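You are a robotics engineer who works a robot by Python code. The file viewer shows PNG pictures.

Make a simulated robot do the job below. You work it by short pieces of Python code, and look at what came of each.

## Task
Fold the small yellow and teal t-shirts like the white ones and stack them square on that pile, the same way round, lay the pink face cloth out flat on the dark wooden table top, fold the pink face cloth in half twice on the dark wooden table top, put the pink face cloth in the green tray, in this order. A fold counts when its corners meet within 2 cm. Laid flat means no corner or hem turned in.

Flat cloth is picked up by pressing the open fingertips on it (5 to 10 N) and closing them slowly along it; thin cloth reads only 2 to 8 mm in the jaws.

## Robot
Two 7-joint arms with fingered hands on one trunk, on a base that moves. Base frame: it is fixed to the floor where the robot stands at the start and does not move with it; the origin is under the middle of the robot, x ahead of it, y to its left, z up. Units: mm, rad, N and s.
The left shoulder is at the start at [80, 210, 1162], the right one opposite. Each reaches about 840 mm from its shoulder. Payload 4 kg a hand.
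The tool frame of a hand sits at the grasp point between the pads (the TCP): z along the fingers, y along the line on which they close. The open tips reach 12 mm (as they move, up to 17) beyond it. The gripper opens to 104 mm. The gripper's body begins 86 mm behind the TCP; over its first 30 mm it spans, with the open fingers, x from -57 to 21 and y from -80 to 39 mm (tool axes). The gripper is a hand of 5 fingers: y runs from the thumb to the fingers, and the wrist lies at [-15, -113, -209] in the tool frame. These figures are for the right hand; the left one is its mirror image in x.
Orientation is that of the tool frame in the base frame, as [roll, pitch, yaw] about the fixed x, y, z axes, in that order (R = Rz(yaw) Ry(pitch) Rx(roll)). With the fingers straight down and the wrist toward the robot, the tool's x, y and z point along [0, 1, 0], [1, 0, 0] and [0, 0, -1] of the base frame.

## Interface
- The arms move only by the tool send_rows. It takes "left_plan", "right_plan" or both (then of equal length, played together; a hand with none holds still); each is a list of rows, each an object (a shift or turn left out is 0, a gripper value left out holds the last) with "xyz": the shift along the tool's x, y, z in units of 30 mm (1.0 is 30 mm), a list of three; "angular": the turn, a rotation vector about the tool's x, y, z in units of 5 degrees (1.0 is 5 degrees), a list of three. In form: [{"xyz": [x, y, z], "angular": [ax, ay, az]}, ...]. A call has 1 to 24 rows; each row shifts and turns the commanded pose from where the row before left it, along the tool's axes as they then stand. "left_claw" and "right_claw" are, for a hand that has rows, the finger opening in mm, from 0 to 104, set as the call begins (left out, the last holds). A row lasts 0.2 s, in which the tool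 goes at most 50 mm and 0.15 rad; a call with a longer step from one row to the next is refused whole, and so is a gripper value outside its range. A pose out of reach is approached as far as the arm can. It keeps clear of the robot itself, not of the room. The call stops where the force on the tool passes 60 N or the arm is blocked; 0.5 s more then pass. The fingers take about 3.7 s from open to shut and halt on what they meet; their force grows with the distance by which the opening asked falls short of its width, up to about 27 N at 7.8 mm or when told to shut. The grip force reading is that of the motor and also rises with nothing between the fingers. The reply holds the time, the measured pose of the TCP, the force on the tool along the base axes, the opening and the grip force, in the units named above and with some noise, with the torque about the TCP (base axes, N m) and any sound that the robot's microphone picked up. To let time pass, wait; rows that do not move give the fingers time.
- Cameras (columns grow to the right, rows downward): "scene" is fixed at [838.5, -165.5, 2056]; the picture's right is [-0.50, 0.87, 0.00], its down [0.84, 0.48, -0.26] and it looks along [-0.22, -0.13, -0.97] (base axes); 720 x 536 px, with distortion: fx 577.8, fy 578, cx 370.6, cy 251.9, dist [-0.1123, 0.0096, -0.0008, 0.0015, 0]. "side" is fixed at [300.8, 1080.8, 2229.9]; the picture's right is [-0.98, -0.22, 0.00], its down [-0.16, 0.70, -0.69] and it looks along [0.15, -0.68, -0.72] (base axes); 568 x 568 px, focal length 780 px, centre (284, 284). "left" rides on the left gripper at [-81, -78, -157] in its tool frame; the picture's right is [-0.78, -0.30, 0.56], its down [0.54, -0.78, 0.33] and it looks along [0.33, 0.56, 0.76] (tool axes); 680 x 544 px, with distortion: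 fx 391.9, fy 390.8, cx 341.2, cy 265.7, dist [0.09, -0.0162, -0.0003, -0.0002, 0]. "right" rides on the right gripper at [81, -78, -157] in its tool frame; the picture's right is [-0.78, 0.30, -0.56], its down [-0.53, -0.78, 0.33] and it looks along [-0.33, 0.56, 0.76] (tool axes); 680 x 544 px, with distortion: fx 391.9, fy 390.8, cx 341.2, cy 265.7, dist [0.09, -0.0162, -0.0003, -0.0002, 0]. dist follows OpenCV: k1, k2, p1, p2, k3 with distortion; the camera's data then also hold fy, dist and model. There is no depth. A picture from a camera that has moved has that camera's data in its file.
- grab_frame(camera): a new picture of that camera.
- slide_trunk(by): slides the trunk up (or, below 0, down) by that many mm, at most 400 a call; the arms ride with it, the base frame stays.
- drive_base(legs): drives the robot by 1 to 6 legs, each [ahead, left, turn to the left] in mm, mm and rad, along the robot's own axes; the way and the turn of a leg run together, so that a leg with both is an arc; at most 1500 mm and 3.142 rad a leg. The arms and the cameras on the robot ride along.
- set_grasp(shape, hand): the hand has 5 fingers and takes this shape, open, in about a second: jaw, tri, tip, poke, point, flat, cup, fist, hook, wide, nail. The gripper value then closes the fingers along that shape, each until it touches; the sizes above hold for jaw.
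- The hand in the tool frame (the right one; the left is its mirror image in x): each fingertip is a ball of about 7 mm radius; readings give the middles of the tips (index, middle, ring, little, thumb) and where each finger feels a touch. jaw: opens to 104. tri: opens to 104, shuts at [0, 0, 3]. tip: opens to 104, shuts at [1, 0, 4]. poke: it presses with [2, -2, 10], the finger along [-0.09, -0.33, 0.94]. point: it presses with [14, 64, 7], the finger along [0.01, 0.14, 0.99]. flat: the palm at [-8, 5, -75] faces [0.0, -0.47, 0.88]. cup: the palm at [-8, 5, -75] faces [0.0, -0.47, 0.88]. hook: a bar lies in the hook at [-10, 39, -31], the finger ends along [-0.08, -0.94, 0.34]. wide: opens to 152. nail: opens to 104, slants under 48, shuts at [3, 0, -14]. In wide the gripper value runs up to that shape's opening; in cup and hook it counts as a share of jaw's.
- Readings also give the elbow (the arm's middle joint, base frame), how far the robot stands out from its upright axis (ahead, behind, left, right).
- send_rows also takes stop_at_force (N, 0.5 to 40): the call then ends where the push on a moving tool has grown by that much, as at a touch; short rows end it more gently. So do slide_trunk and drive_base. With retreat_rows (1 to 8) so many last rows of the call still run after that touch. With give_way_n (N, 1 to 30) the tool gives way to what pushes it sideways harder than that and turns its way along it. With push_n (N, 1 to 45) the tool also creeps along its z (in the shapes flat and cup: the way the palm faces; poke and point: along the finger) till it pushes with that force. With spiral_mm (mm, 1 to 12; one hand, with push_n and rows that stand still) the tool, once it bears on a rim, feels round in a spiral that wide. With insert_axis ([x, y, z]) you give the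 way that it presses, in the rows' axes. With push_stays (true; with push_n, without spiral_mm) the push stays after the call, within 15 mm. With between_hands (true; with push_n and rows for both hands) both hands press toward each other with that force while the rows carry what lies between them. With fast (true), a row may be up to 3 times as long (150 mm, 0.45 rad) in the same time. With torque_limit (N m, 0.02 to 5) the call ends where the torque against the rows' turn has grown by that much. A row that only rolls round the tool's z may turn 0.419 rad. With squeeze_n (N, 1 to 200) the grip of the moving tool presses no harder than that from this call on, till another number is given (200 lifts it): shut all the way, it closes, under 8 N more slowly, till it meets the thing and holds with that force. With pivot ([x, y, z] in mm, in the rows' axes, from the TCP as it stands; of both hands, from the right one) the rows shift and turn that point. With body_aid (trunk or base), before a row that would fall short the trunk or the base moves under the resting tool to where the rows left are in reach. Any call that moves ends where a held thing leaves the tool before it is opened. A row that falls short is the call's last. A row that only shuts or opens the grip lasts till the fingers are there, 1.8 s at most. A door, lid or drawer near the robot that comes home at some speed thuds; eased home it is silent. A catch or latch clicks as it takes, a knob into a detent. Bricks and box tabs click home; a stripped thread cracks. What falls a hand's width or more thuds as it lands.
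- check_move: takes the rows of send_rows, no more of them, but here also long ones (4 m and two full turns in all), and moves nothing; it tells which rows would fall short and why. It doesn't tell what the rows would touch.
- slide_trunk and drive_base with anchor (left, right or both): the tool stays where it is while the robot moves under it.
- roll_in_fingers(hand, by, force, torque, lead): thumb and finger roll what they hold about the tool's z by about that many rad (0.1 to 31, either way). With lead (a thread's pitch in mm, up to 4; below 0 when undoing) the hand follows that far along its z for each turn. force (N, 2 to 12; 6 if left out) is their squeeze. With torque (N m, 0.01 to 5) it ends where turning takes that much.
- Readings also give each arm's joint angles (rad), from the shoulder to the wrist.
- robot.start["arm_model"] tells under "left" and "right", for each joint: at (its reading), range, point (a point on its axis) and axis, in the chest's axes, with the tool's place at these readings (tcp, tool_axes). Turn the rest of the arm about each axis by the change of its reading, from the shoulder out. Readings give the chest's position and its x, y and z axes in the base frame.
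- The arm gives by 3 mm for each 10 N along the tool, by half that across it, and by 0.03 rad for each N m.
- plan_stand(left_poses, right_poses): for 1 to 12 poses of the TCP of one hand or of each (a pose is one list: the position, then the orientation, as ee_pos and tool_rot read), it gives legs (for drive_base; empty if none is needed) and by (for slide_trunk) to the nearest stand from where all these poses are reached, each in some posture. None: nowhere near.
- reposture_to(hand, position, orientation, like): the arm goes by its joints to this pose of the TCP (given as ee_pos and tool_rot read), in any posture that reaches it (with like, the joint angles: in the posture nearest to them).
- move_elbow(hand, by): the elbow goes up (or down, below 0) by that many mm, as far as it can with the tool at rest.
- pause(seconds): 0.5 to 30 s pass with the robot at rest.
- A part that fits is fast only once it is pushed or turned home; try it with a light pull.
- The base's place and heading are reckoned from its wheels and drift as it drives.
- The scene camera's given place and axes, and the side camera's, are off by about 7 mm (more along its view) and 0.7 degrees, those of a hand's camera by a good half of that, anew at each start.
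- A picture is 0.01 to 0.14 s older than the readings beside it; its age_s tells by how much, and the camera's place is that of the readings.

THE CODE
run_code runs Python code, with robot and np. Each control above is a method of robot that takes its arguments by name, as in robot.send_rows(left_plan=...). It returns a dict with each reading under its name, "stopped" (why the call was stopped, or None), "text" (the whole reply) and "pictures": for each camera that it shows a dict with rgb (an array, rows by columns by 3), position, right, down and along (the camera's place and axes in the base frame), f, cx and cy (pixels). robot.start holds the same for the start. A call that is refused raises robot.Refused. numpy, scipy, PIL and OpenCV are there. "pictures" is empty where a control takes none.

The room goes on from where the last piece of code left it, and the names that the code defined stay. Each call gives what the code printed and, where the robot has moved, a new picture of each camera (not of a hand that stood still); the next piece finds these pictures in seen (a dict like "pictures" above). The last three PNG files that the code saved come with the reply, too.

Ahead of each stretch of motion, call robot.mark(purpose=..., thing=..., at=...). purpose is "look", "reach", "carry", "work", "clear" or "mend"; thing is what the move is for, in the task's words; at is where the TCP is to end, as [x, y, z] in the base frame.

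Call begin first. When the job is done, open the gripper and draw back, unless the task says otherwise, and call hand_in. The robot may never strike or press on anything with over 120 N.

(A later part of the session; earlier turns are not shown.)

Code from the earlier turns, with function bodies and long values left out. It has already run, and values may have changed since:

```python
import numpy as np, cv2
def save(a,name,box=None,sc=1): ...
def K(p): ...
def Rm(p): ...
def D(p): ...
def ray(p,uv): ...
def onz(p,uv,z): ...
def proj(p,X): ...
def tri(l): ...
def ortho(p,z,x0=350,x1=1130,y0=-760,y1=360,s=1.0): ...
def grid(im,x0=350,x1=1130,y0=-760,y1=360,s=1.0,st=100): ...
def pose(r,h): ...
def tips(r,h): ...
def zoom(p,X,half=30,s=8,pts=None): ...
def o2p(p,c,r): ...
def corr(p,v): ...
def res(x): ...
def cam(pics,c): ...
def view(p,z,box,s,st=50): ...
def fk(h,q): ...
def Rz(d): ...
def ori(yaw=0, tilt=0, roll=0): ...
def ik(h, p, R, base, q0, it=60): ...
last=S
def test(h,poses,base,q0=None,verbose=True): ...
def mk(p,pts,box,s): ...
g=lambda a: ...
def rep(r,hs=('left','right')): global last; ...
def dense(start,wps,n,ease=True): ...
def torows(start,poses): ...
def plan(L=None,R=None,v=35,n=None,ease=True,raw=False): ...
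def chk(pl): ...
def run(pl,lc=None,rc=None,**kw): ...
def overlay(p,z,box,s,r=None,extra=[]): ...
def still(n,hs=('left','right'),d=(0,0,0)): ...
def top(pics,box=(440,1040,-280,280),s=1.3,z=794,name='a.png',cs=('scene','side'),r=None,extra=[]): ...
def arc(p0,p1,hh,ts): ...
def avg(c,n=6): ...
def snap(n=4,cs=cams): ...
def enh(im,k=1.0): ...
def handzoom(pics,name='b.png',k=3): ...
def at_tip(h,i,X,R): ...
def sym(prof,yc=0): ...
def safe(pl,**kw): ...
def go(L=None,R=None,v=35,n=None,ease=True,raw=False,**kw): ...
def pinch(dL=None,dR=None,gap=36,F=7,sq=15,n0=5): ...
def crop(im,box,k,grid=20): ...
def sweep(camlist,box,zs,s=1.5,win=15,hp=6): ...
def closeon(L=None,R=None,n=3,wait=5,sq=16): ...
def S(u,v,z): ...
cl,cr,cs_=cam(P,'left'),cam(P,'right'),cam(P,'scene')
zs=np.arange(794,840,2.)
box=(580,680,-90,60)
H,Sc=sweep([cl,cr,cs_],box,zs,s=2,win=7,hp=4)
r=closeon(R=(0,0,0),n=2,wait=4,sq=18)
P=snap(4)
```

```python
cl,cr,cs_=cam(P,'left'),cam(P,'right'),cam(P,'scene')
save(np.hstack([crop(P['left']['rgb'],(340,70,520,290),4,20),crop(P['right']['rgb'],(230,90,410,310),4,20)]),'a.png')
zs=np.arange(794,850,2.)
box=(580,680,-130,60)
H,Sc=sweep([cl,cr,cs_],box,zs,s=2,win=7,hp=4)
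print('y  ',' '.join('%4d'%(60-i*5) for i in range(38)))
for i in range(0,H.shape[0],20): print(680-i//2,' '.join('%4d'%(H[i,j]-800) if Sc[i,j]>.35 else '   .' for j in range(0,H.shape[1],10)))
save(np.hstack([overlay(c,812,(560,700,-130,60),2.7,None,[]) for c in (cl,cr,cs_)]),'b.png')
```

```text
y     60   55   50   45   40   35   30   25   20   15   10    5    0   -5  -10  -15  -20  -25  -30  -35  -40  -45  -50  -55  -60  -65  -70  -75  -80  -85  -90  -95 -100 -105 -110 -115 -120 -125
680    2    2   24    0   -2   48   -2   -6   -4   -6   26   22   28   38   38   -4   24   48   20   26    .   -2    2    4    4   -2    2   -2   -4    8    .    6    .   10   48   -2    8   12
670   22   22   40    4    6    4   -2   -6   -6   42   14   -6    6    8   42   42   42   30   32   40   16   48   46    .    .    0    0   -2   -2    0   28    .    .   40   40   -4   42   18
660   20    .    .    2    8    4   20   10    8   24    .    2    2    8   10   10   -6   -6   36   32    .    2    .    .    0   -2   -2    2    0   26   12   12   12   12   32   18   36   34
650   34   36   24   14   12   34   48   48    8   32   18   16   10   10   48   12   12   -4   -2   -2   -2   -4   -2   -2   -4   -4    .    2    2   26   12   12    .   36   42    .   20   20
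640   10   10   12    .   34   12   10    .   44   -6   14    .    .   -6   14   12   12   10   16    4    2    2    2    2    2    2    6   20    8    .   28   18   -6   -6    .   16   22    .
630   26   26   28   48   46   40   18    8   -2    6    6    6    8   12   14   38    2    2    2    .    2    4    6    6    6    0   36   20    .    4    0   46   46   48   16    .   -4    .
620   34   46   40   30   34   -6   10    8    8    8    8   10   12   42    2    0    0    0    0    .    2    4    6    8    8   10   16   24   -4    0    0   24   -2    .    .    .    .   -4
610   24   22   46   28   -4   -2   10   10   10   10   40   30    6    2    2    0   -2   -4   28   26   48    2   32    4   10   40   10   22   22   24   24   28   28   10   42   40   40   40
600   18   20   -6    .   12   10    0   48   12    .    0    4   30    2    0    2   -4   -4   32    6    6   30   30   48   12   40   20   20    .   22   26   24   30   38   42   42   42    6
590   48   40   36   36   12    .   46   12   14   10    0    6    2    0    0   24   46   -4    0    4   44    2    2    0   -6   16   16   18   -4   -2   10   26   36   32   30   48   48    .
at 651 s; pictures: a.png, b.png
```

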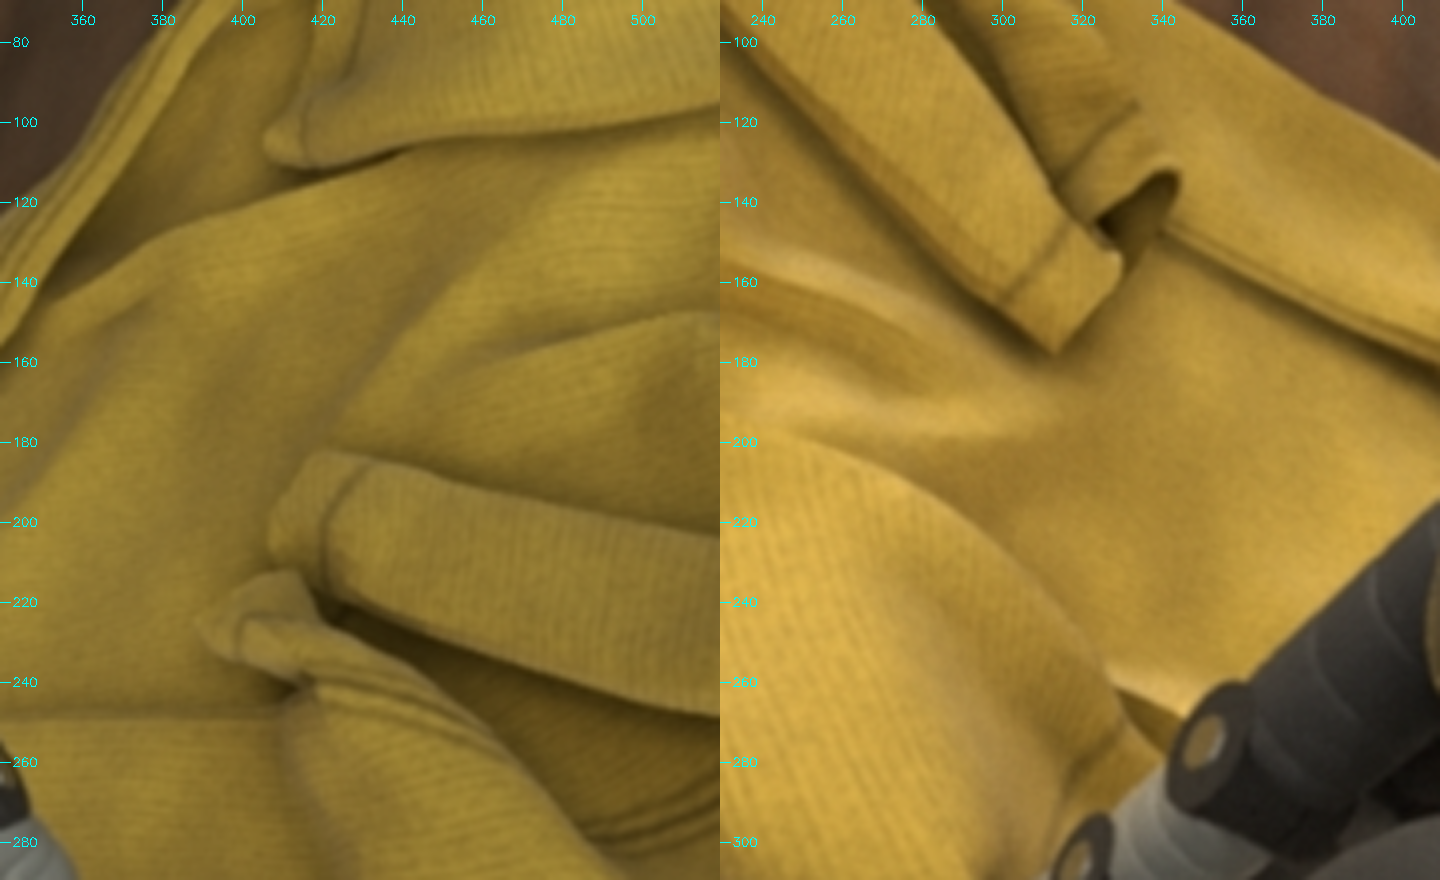

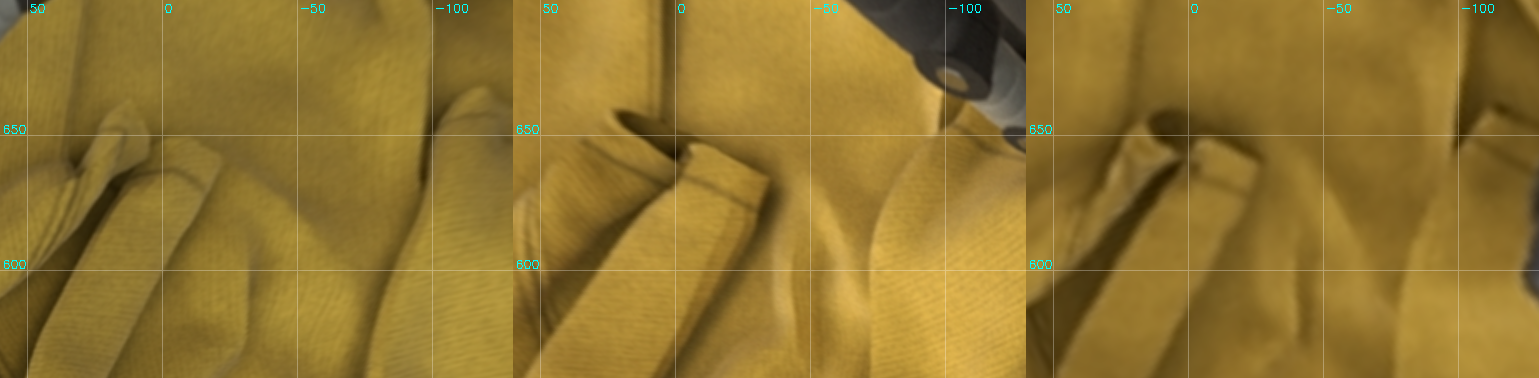

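```python
for yw in (-115,-100):
    Lw=[([620,50,865],ori(-90,3)),([618,-2,838],ori(yw,0)),([618,-2,811],ori(yw,0)),([590,20,880],ori(yw,0)),([550,0,895],ori(yw,0)),([516,-55,825],ori(yw,0))]
    print(yw); print(robot.check_move(**plan(Lw,None,v=30))['text'][:420])
```

```text
-115
Traceback (most recent call last):
  File "code210", line 3, in <module>
    print(yw); print(robot.check_move(**plan(Lw,None,v=30))['text'][:420])
                     ~~~~~~~~~~~~~~~~^^^^^^^^^^^^^^^^^^^^^^
Refused: the rows must be a list of 1 to 24 entries
at 651 s; pictures: none, as the robot has not moved
```

```python
for yw in (-115,-100):
    Lw=[([620,50,865],ori(-90,3)),([618,-2,838],ori(yw,0)),([618,-2,811],ori(yw,0)),([590,20,880],ori(yw,0)),([550,0,895],ori(yw,0)),([516,-55,825],ori(yw,0))]
    print(yw); print(robot.check_move(**plan(Lw,None,n=20))['text'][:420])
```

```text
-115
every row is in reach
left fingertips at the last pose, as now bent (base frame): [[500.0, -76.0, 821.0], [515.0, -83.0, 821.0], [529.0, -91.0, 825.0], [543.0, -98.0, 837.0], [528.0, -31.0, 822.0]]
-100
every row is in reach
left fingertips at the last pose, as now bent (base frame): [[506.0, -79.0, 821.0], [522.0, -82.0, 821.0], [538.0, -86.0, 825.0], [553.0, -90.0, 837.0], [521.0, -28.0, 822.0]]
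at 651 s; pictures: scene, side
```

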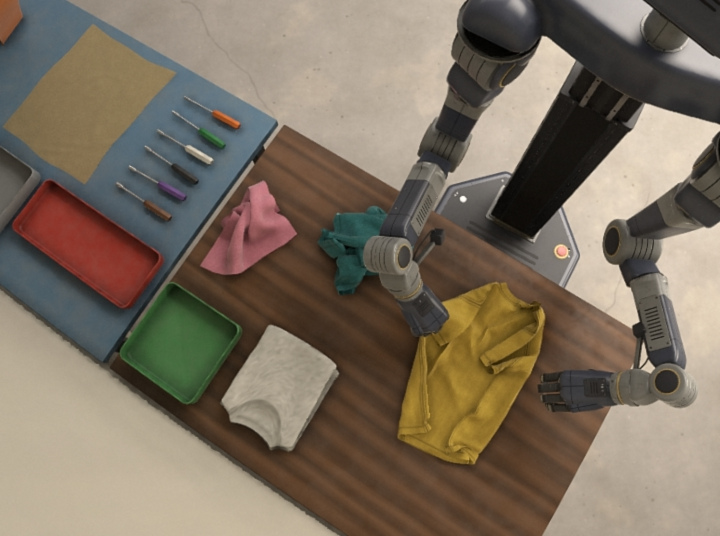

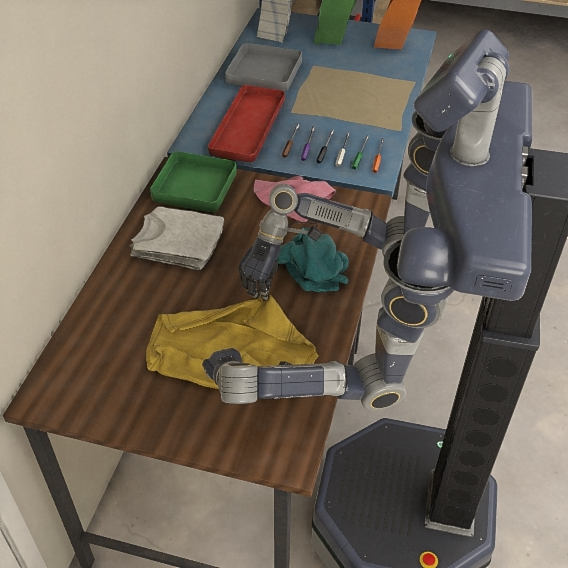

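```python
robot.mark(purpose='mend',thing='yellow t-shirt, left sleeve',at=[618,-2,811])
go([([620,50,865],ori(-90,3)),([618,-2,838],ori(-115,0)),([618,-2,811],ori(-115,0))],None,v=28,lc=32)
r=closeon(L=(0,0,0),n=2,wait=4,sq=18)
if r['left_fingertips'][4][1]<-4.5:
    go([([605,15,860],ori(-112,0)),([575,90,905],ori(-100,0)),([555,170,885],ori(-90,0))],[([622,-170,865],ori(72,0)),([618,-182,865],ori(72,0)),([612,-195,855],ori(72,0))],v=25)
P=snap(4)
print(last['left_fingertips'])
top(P,box=(420,920,-260,240),s=1.5,z=804,r=last)
```

```text
t 653.4 stopped None base [194.7, -68.7, 0.006] chest 1270.9
  l [618.3, -1.8, 810.4] [-180.    0.  -25.] F [-0.1, -0.8, 1.9] gap 33.9 gf 0.0 el [378.0, 100.0, 993.0]
  >> left joints allow a turn about the tool's z of: [1.745, -4.887]
t 656.6 stopped None base [194.7, -68.7, 0.006] chest 1270.9
  l [618.0, -2.1, 810.9] [-180.    0.  -25.] F [-0.4, -0.5, 2.1] gap 0.0 gf 18.2 el [378.0, 100.0, 993.0]
  >> left_mean force: [-0.33, -0.89, 2.0] | right_mean force: [-0.15, 0.17, 0.35] | left joints allow a turn about the tool's z of: [1.745, -4.887]
left tips y [-0.6, 4.0, 0.4, 1.9, -8.2]
t 659.6 stopped None base [194.7, -68.7, 0.006] chest 1270.6
  l [555.7, 170.7, 883.8] [180.   0.  -0.] F [0.6, -2.3, 0.2] gap 0.0 gf 17.8 el [303.0, 205.0, 979.0]
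  r [612.2, -194.9, 855.2] [-180.    0.  162.] F [1.7, 1.7, 0.5] gap 0.0 gf 18.2 el [304.0, -302.0, 972.0]
  >> left joints allow a turn about the tool's z of: [2.443, -3.491] | right joints allow a turn about the tool's z of: [2.443, -2.793]
[[-10.2, -0.6, 2.5], [13.0, 5.2, 3.4], [27.7, 0.4, -0.4], [42.8, 1.9, -12.8], [2.4, -7.2, 3.3]]
at 660 s; pictures: scene, right, left, side, a.png
```

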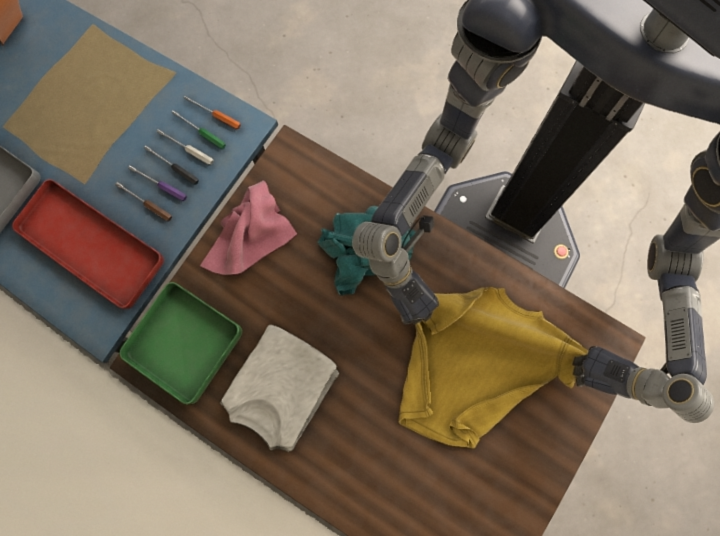

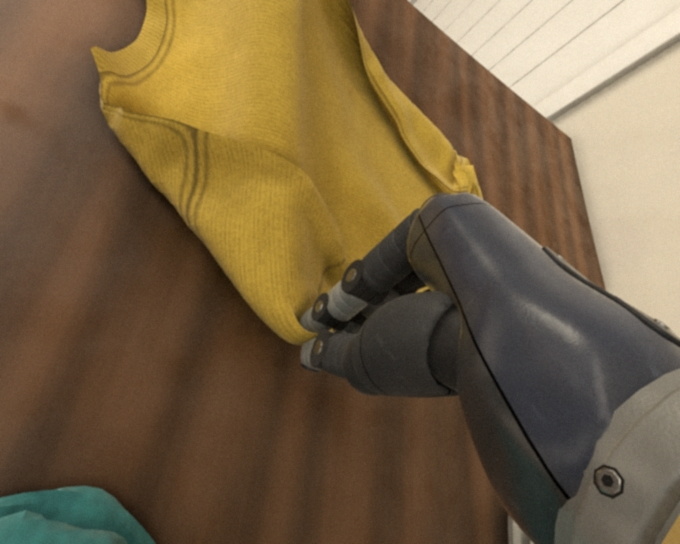

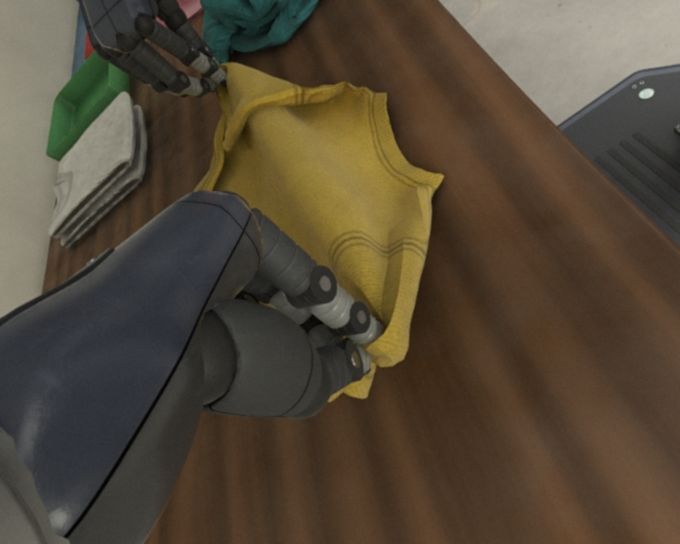

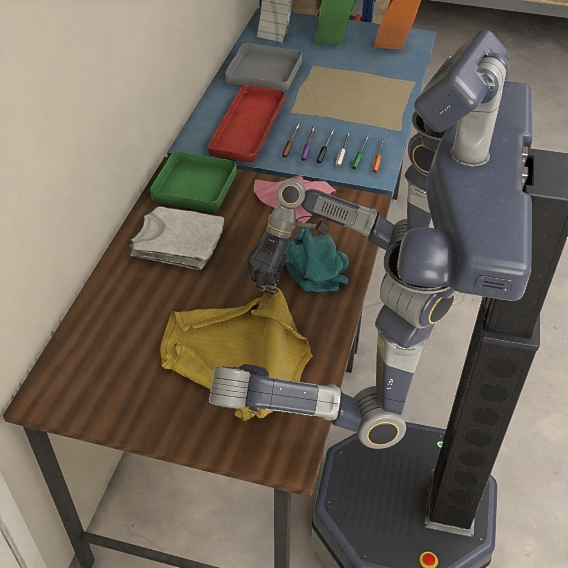

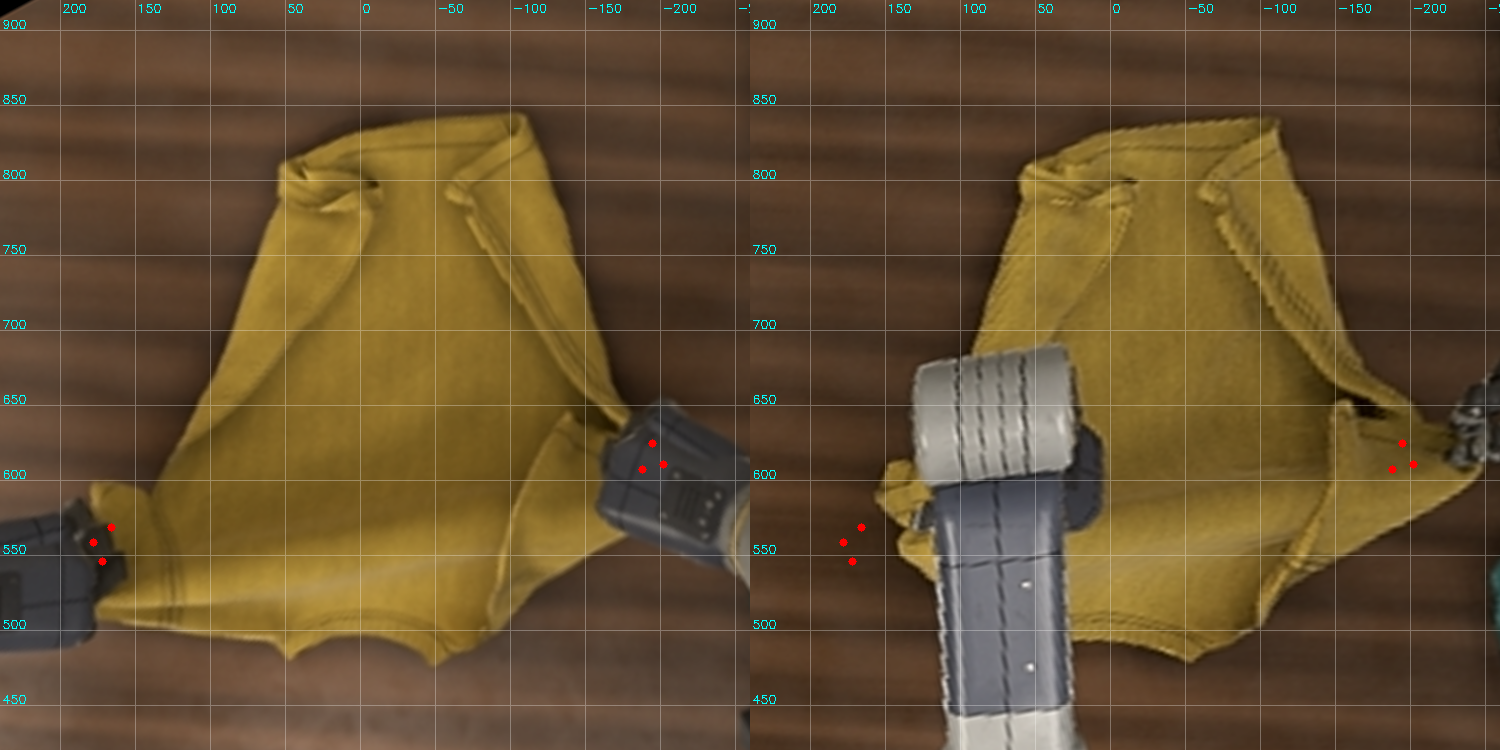

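```python
robot.mark(purpose='mend',thing='yellow t-shirt, lay the chest flat',at=[548,170,815])
go([([552,171,850],ori(-88,0)),([546,171,815],ori(-85,0))],[([608,-195,835],ori(72,0)),([602,-195,815],ori(72,0))],v=12)
P=snap(4)
print(last['left_fingertips'],last['right_fingertips'])
top(P,box=(400,900,-260,240),s=1.5,z=800,r=last)
```

```text
t 661.8 stopped None base [194.7, -68.7, 0.006] chest 1270.6
  l [545.8, 171.4, 815.4] [-180.    0.    5.] F [0.0, -0.5, 1.1] gap 0.0 gf 18.0 el [277.0, 170.0, 972.0]
  r [601.5, -195.0, 815.2] [-180.    0.  162.] F [0.2, -0.1, 2.4] gap 0.0 gf 18.0 el [284.0, -293.0, 970.0]
  >> left joints allow a turn about the tool's z of: [2.618, -2.443] | right joints allow a turn about the tool's z of: [2.618, -2.618]
[[-10.2, -0.6, 2.5], [11.7, 5.7, 5.2], [27.7, 0.4, -0.4], [42.8, 1.9, -12.8], [2.4, -7.2, 3.3]] [[7.1, 4.7, 4.9], [-11.4, 3.7, 4.4], [-27.5, -1.0, -0.5], [-41.6, 1.4, -12.3], [-0.3, -7.8, 4.8]]
at 662 s; pictures: scene, right, left, side, a.png
```

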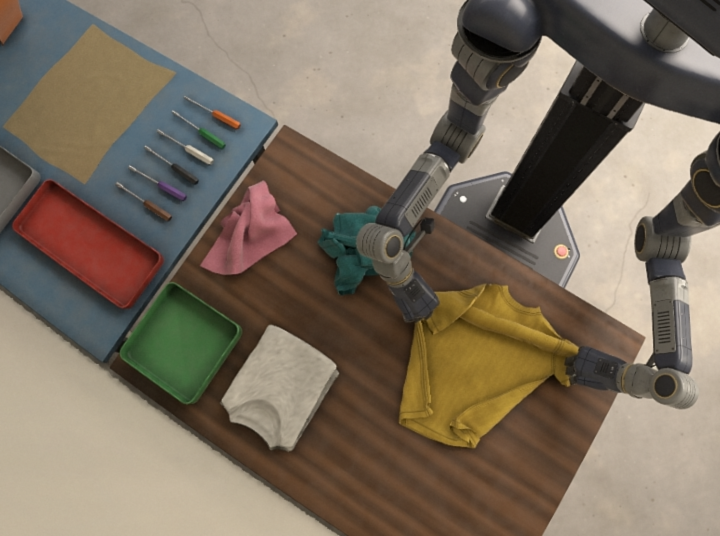

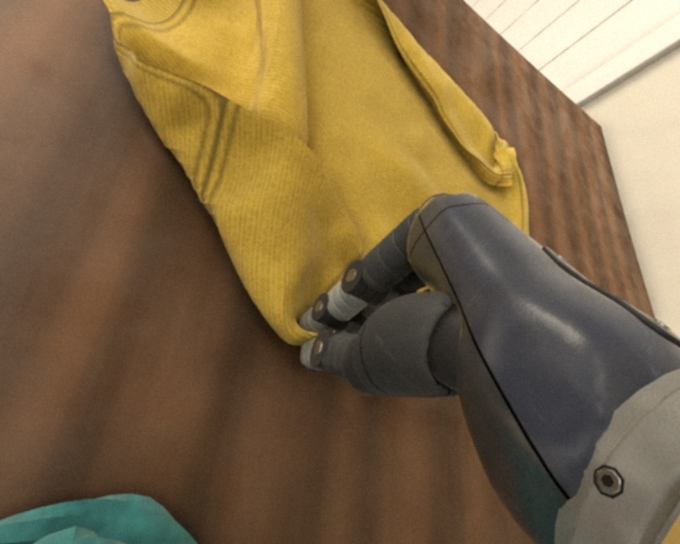

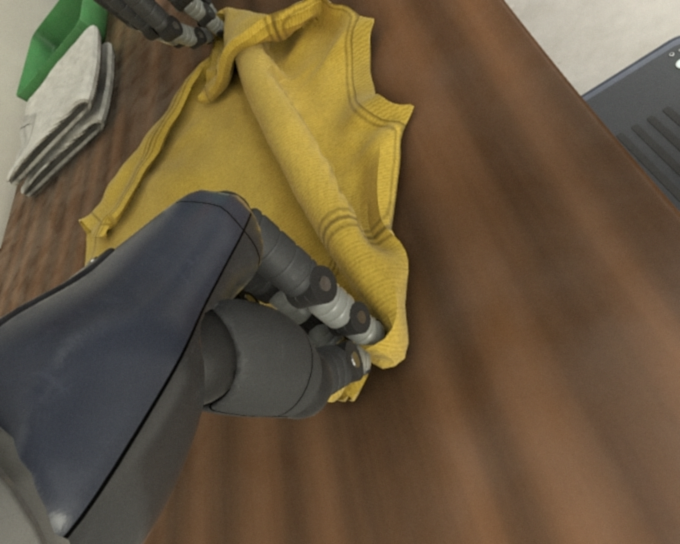

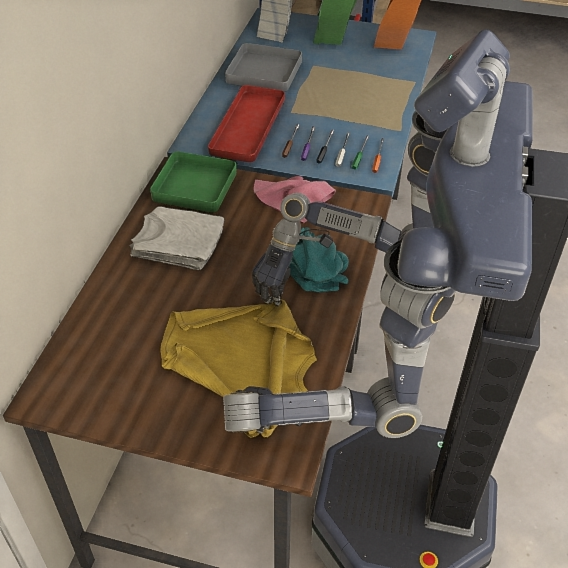

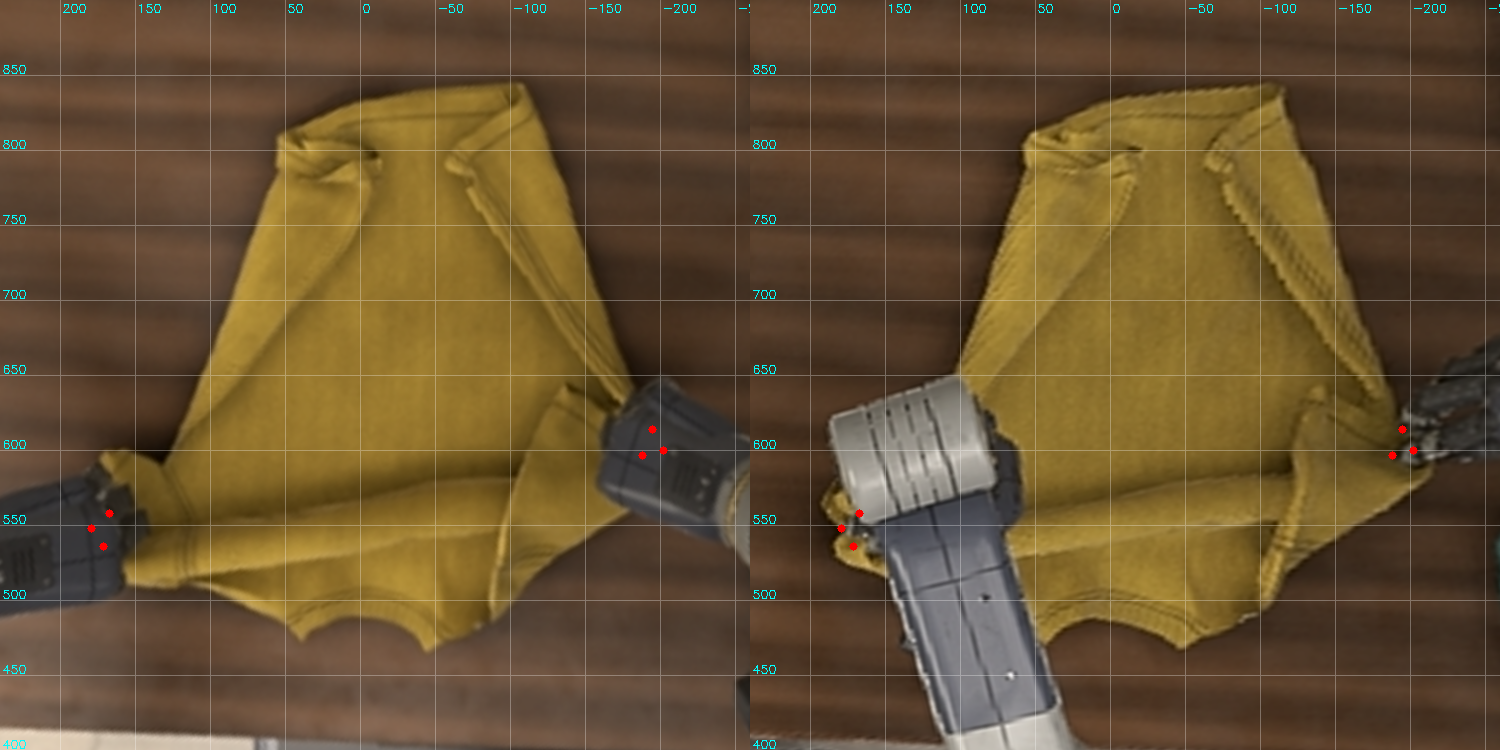

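```python
robot.mark(purpose='clear',thing='yellow t-shirt sleeves',at=[790,75,870])
pl=plan([([546,181,817],None)],[([601,-201,817],None)],n=3,ease=False); pl={k:[{'xyz':[0,0,0]}]*2+v for k,v in pl.items()}
run(pl,lc=38,rc=38)
robot.mark(purpose='mend',thing='yellow t-shirt hem corners',at=[790,70,860])
go([([550,186,860],ori(-82,2)),([680,140,890],ori(-75,6)),([785,68,855],ori(-70,10))],[([605,-205,860],ori(70,2)),([720,-165,890],ori(62,6)),([815,-122,855],ori(55,10))],v=35)
P=snap(4)
top(P,box=(400,900,-260,240),s=1.5,z=800,r=last)
top(P,box=(720,880,-160,100),s=2.9,z=802,r=last,cs=('left','right'),name='b.png')
```

```text
t 664.2 stopped None base [194.7, -68.7, 0.006] chest 1270.6
  l [546.4, 180.7, 816.8] [-180.    0.    5.] F [-0.4, -1.1, -0.1] gap 36.9 gf 0.0 el [280.0, 175.0, 972.0]
  r [601.8, -200.8, 816.7] [-180.    0.  162.] F [-0.3, 0.0, 1.1] gap 38.1 gf 0.0 el [285.0, -293.0, 971.0]
  >> left joints allow a turn about the tool's z of: [2.618, -2.443] | right joints allow a turn about the tool's z of: [2.618, -2.618]
t 667.7 stopped None base [194.7, -68.7, 0.006] chest 1270.6
  l [785.4, 68.5, 855.1] [170.   0.  20.] F [-1.9, 1.4, 0.3] gap 36.9 gf 0.0 el [445.0, 218.0, 1038.0]
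  r [814.6, -122.9, 855.0] [170.  -0. 145.] F [0.4, 0.0, 1.2] gap 38.1 gf 0.1 el [444.0, -306.0, 1024.0]
  >> left joints allow a turn about the tool's z of: [0.698, -3.316] | right joints allow a turn about the tool's z of: [2.618, -0.698]
at 668 s; pictures: scene, right, left, side, a.png, b.png
```

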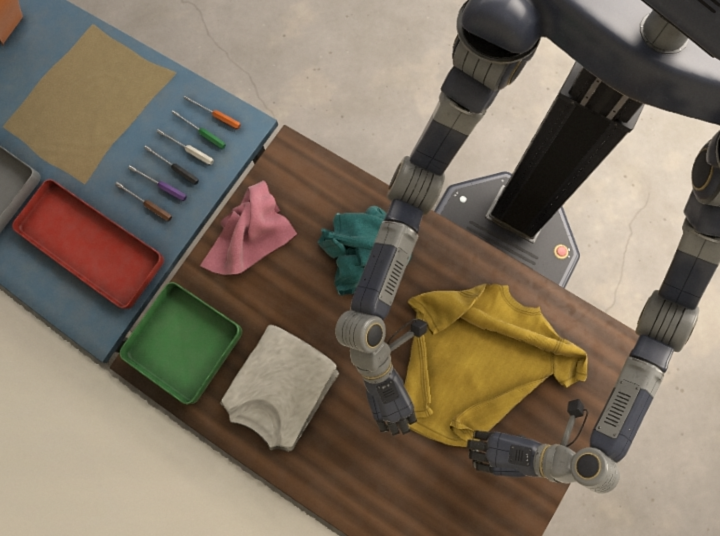

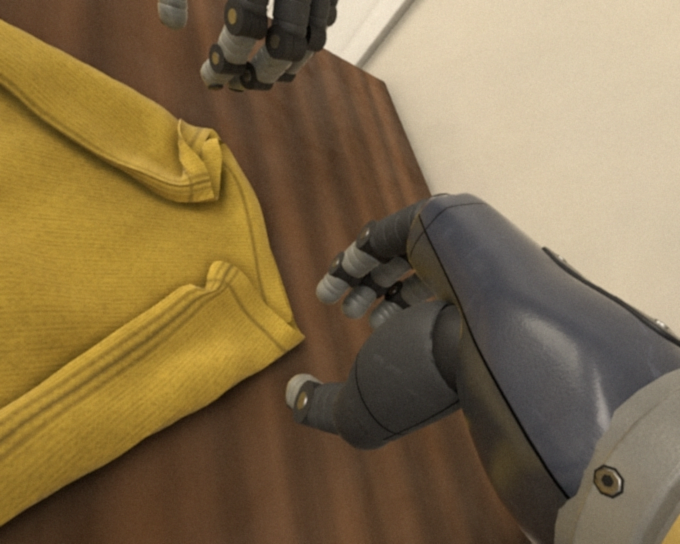

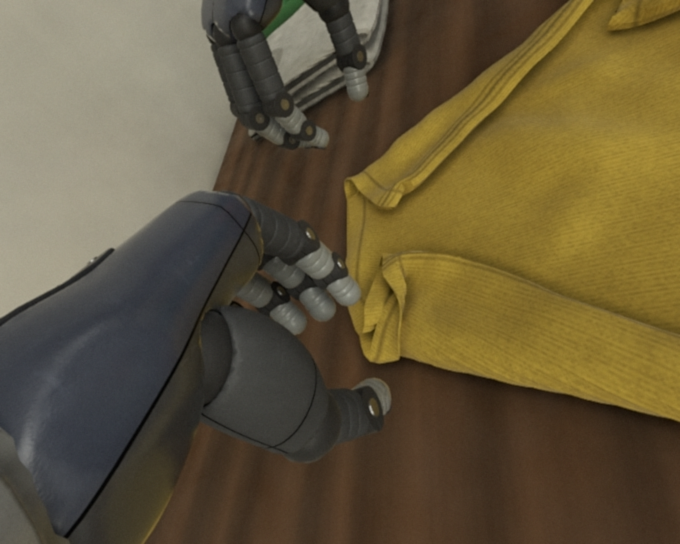

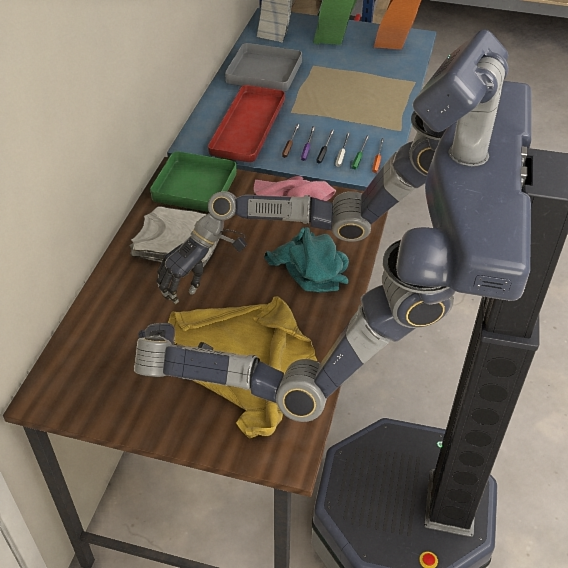

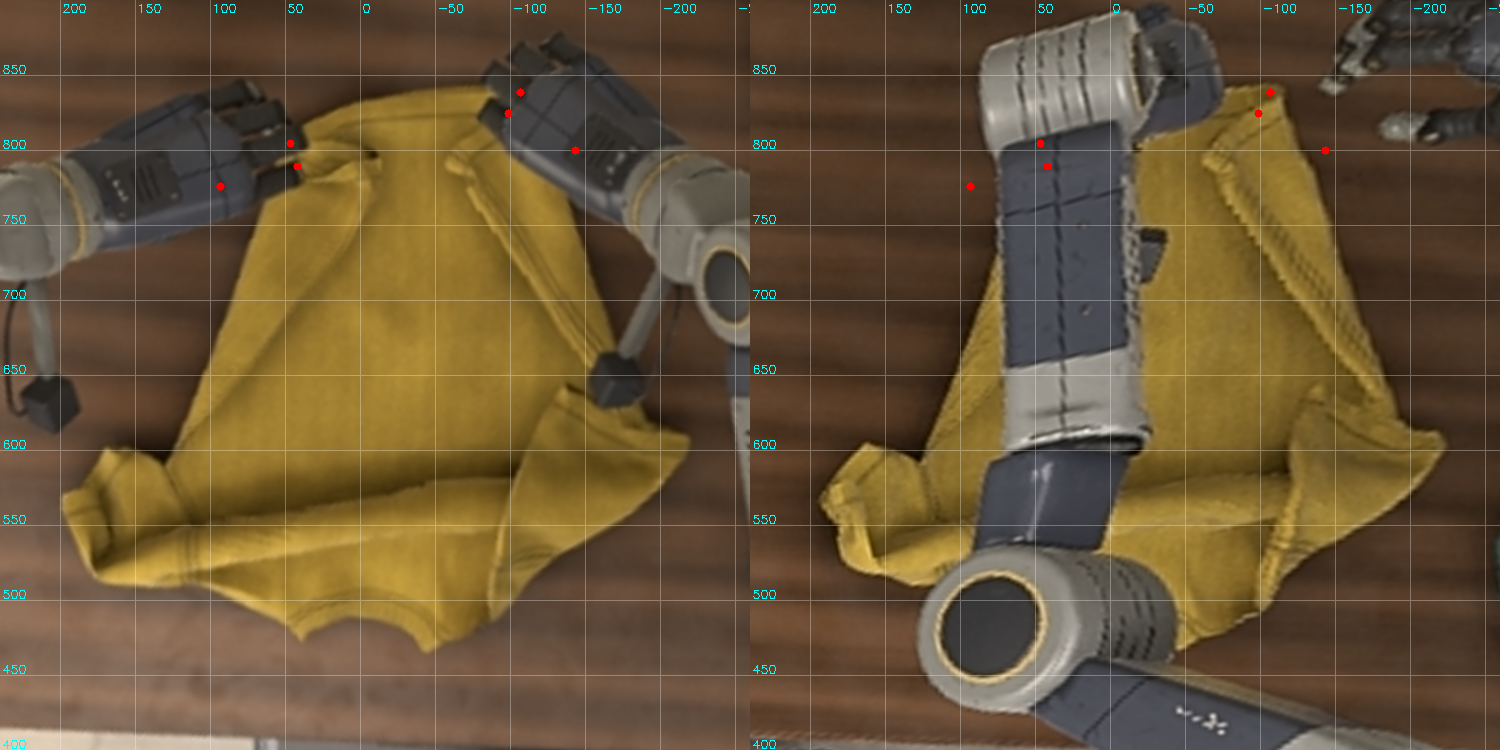

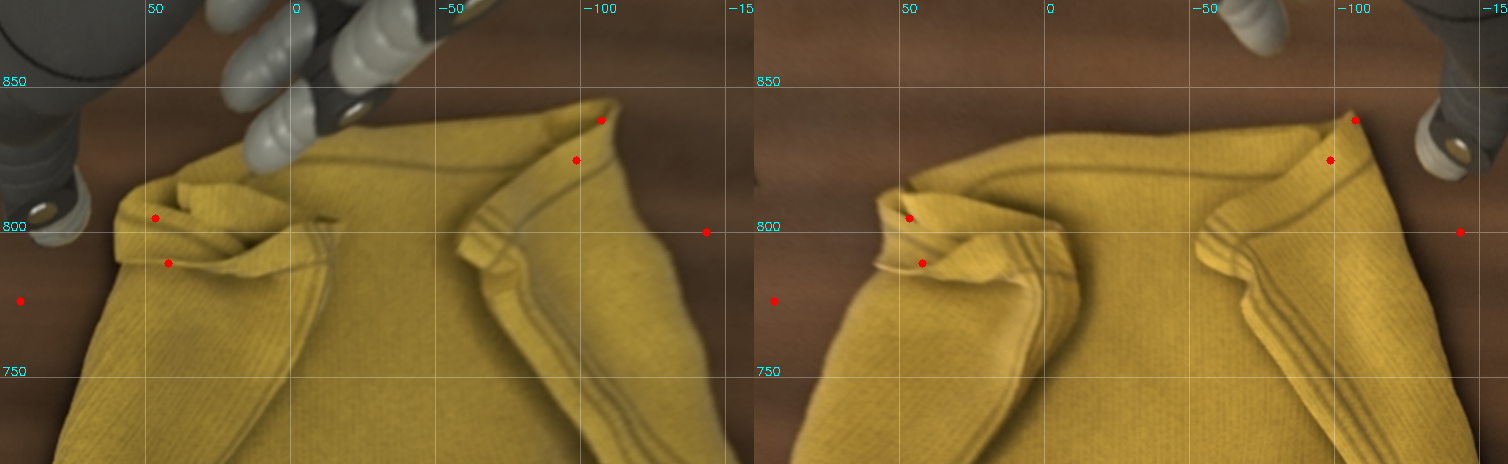

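```python
robot.mark(purpose='mend',thing='yellow t-shirt, smooth out the ridge',at=[845,42,805])
go([([766,34,835],ori(-55,4)),([762,30,811],ori(-50,2))],[([790,-97,835],ori(50,4)),([785,-93,811],ori(48,2))],v=20)
run(still(4),push_n=4)
pL,RL=pose(last,'left'); pR,RR=pose(last,'right')
pl=plan([(pL+[84,14,0],None)],[(pR+[72,14,0],None)],v=14)
c=chk(pl)
if 'every row' in c['text']:
    run(pl,push_n=4)
P=snap(4)
top(P,box=(440,940,-260,240),s=1.5,z=800,r=last)
```

```text
t 669.7 stopped None base [194.7, -68.7, 0.006] chest 1270.6
  l [762.0, 30.1, 811.0] [178.   0.  40.] F [0.7, 0.0, 1.0] gap 36.9 gf 0.2 el [399.0, 194.0, 1004.0]
  r [785.8, -93.4, 811.4] [178.   0. 138.] F [0.4, -0.8, -0.8] gap 38.1 gf 0.1 el [428.0, -291.0, 1012.0]
  >> left joints allow a turn about the tool's z of: [1.047, -2.618] | right joints allow a turn about the tool's z of: [2.094, -0.873]
t 671.0 stopped None base [194.7, -68.7, 0.006] chest 1270.7
  l [761.9, 29.8, 808.0] [178.   0.  40.] F [-0.2, 1.0, 1.3] gap 36.6 gf 0.2 el [399.0, 193.0, 1004.0]
  r [785.5, -93.5, 805.6] [178.   0. 138.] F [-0.1, -0.8, 3.3] gap 38.1 gf 0.0 el [428.0, -290.0, 1012.0]
  >> left_mean force: [0.13, 0.81, 1.04] | right_mean force: [0.22, -0.19, 0.98] | left joints allow a turn about the tool's z of: [1.047, -2.618] | right joints allow a turn about the tool's z of: [2.094, -0.873]
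check 8 rows: every row is in reach
left fingertips at the last pose, as now bent (base frame): [[858.0, 20.0, 806.0], [871.0, 31.0, 806.0], [884.0, 40.0, 810.0], [897.0, 50.0, 822.0], [829.0, 64.0, 805.0]]
right fingertips at the last pose, as now bent (base frame): [[870.0, -56.0, 801.0], [883.0, -68.0, 801.0], [896.0, -79.0, 805.0], [908.0, -88.0, 817.0], [839.0, -100.0, 800.0]]
t 673.0 stopped None base [194.7, -68.7, 0.006] chest 1270.6
  l [846.3, 43.4, 806.0] [178.   0.  40.] F [-3.3, 0.0, 2.7] gap 37.5 gf 0.2 el [483.0, 181.0, 1061.0]
  r [858.1, -79.4, 805.4] [178.   0. 138.] F [-1.6, -0.4, 4.6] gap 37.8 gf 0.0 el [503.0, -258.0, 1077.0]
  >> left joints allow a turn about the tool's z of: [0.175, -1.92] | right joints allow a turn about the tool's z of: [1.396, -0.175]
at 673 s; pictures: scene, right, left, side, a.png
```

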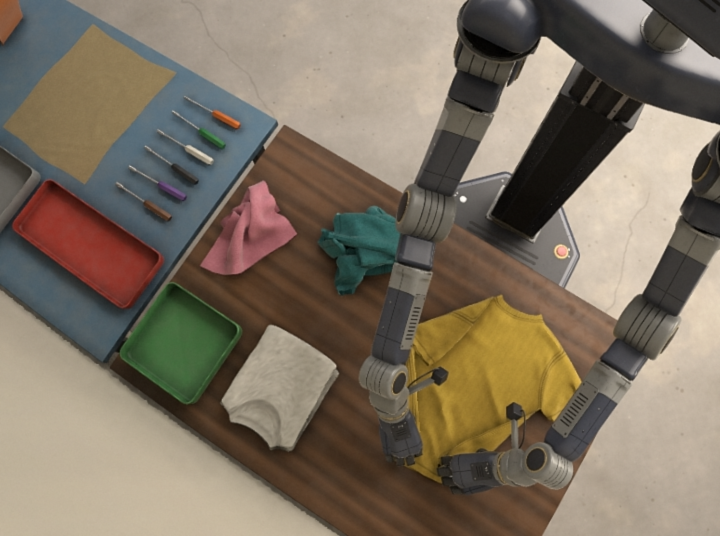

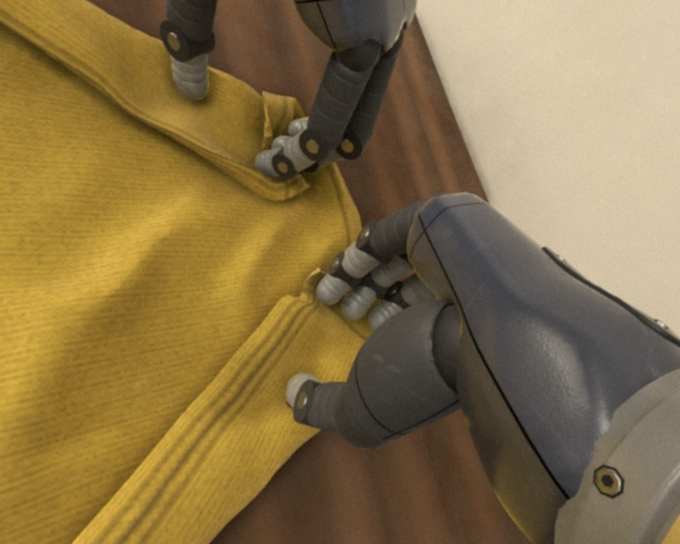

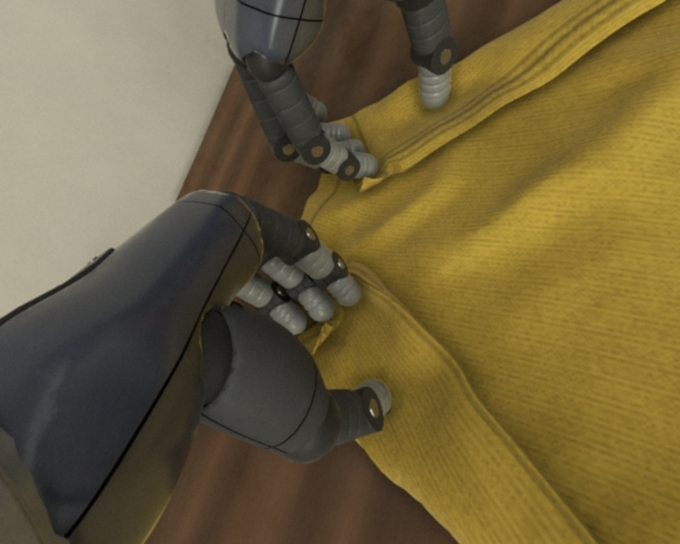

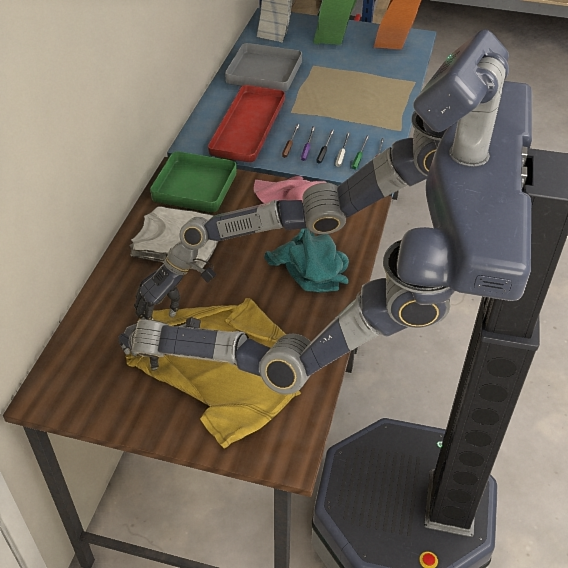

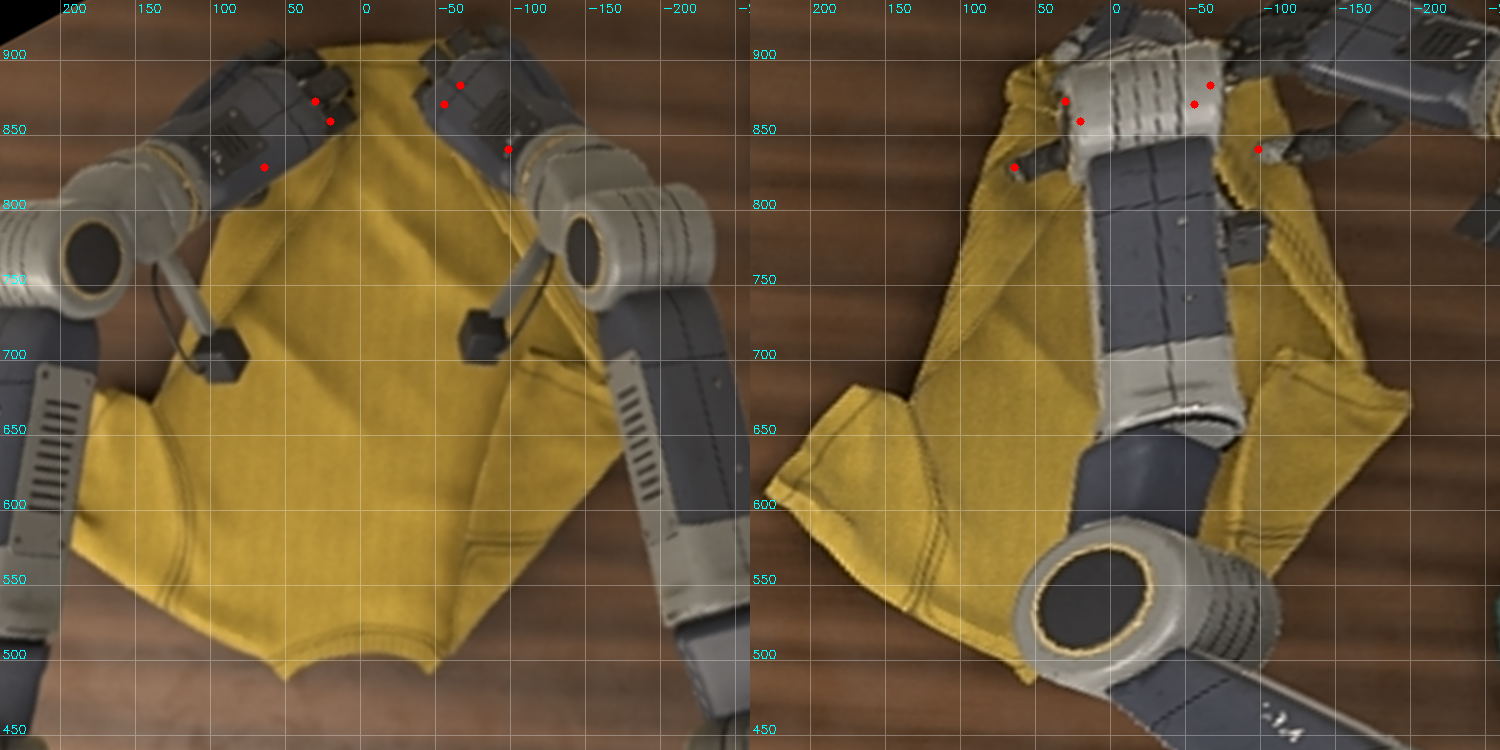

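```python
robot.mark(purpose='reach',thing='yellow t-shirt sleeve tips',at=[612,222,850])
pL,RL=pose(last,'left'); pR,RR=pose(last,'right')
pl=plan([(pL+[0,0,35],None),([760,140,880],ori(-65,5)),([618,222,850],ori(-95,6))],[(pR+[0,0,35],None),([790,-125,880],ori(65,3)),([700,-135,865],ori(85,0))],v=35)
r=run(pl)
if r['stopped']:
    go([([760,140,880],ori(-65,5)),([618,222,850],ori(-95,6))],[([790,-125,880],ori(65,3)),([700,-135,865],ori(85,0))],v=35)
P=snap(5)
top(P,box=(440,940,-260,240),s=1.5,z=800,r=last)
save(np.hstack([crop(P['left']['rgb'],(300,200,560,460),2.8),crop(P['right']['rgb'],(140,200,400,460),2.8)]),'b.png')
```

```text
t 676.6 stopped None base [194.8, -68.7, 0.006] chest 1270.8
  l [617.9, 222.8, 848.2] [174.  -0.  -5.] F [0.4, -0.4, 0.5] gap 36.3 gf 0.1 el [358.0, 260.0, 1009.0]
  r [698.6, -135.0, 863.5] [180.   0. 175.] F [0.0, 1.4, 0.6] gap 38.1 gf 0.0 el [415.0, -318.0, 1008.0]
  >> left joints allow a turn about the tool's z of: [1.571, -3.491] | right joints allow a turn about the tool's z of: [4.189, -1.92]
at 677 s; pictures: scene, right, left, side, a.png, b.png
```

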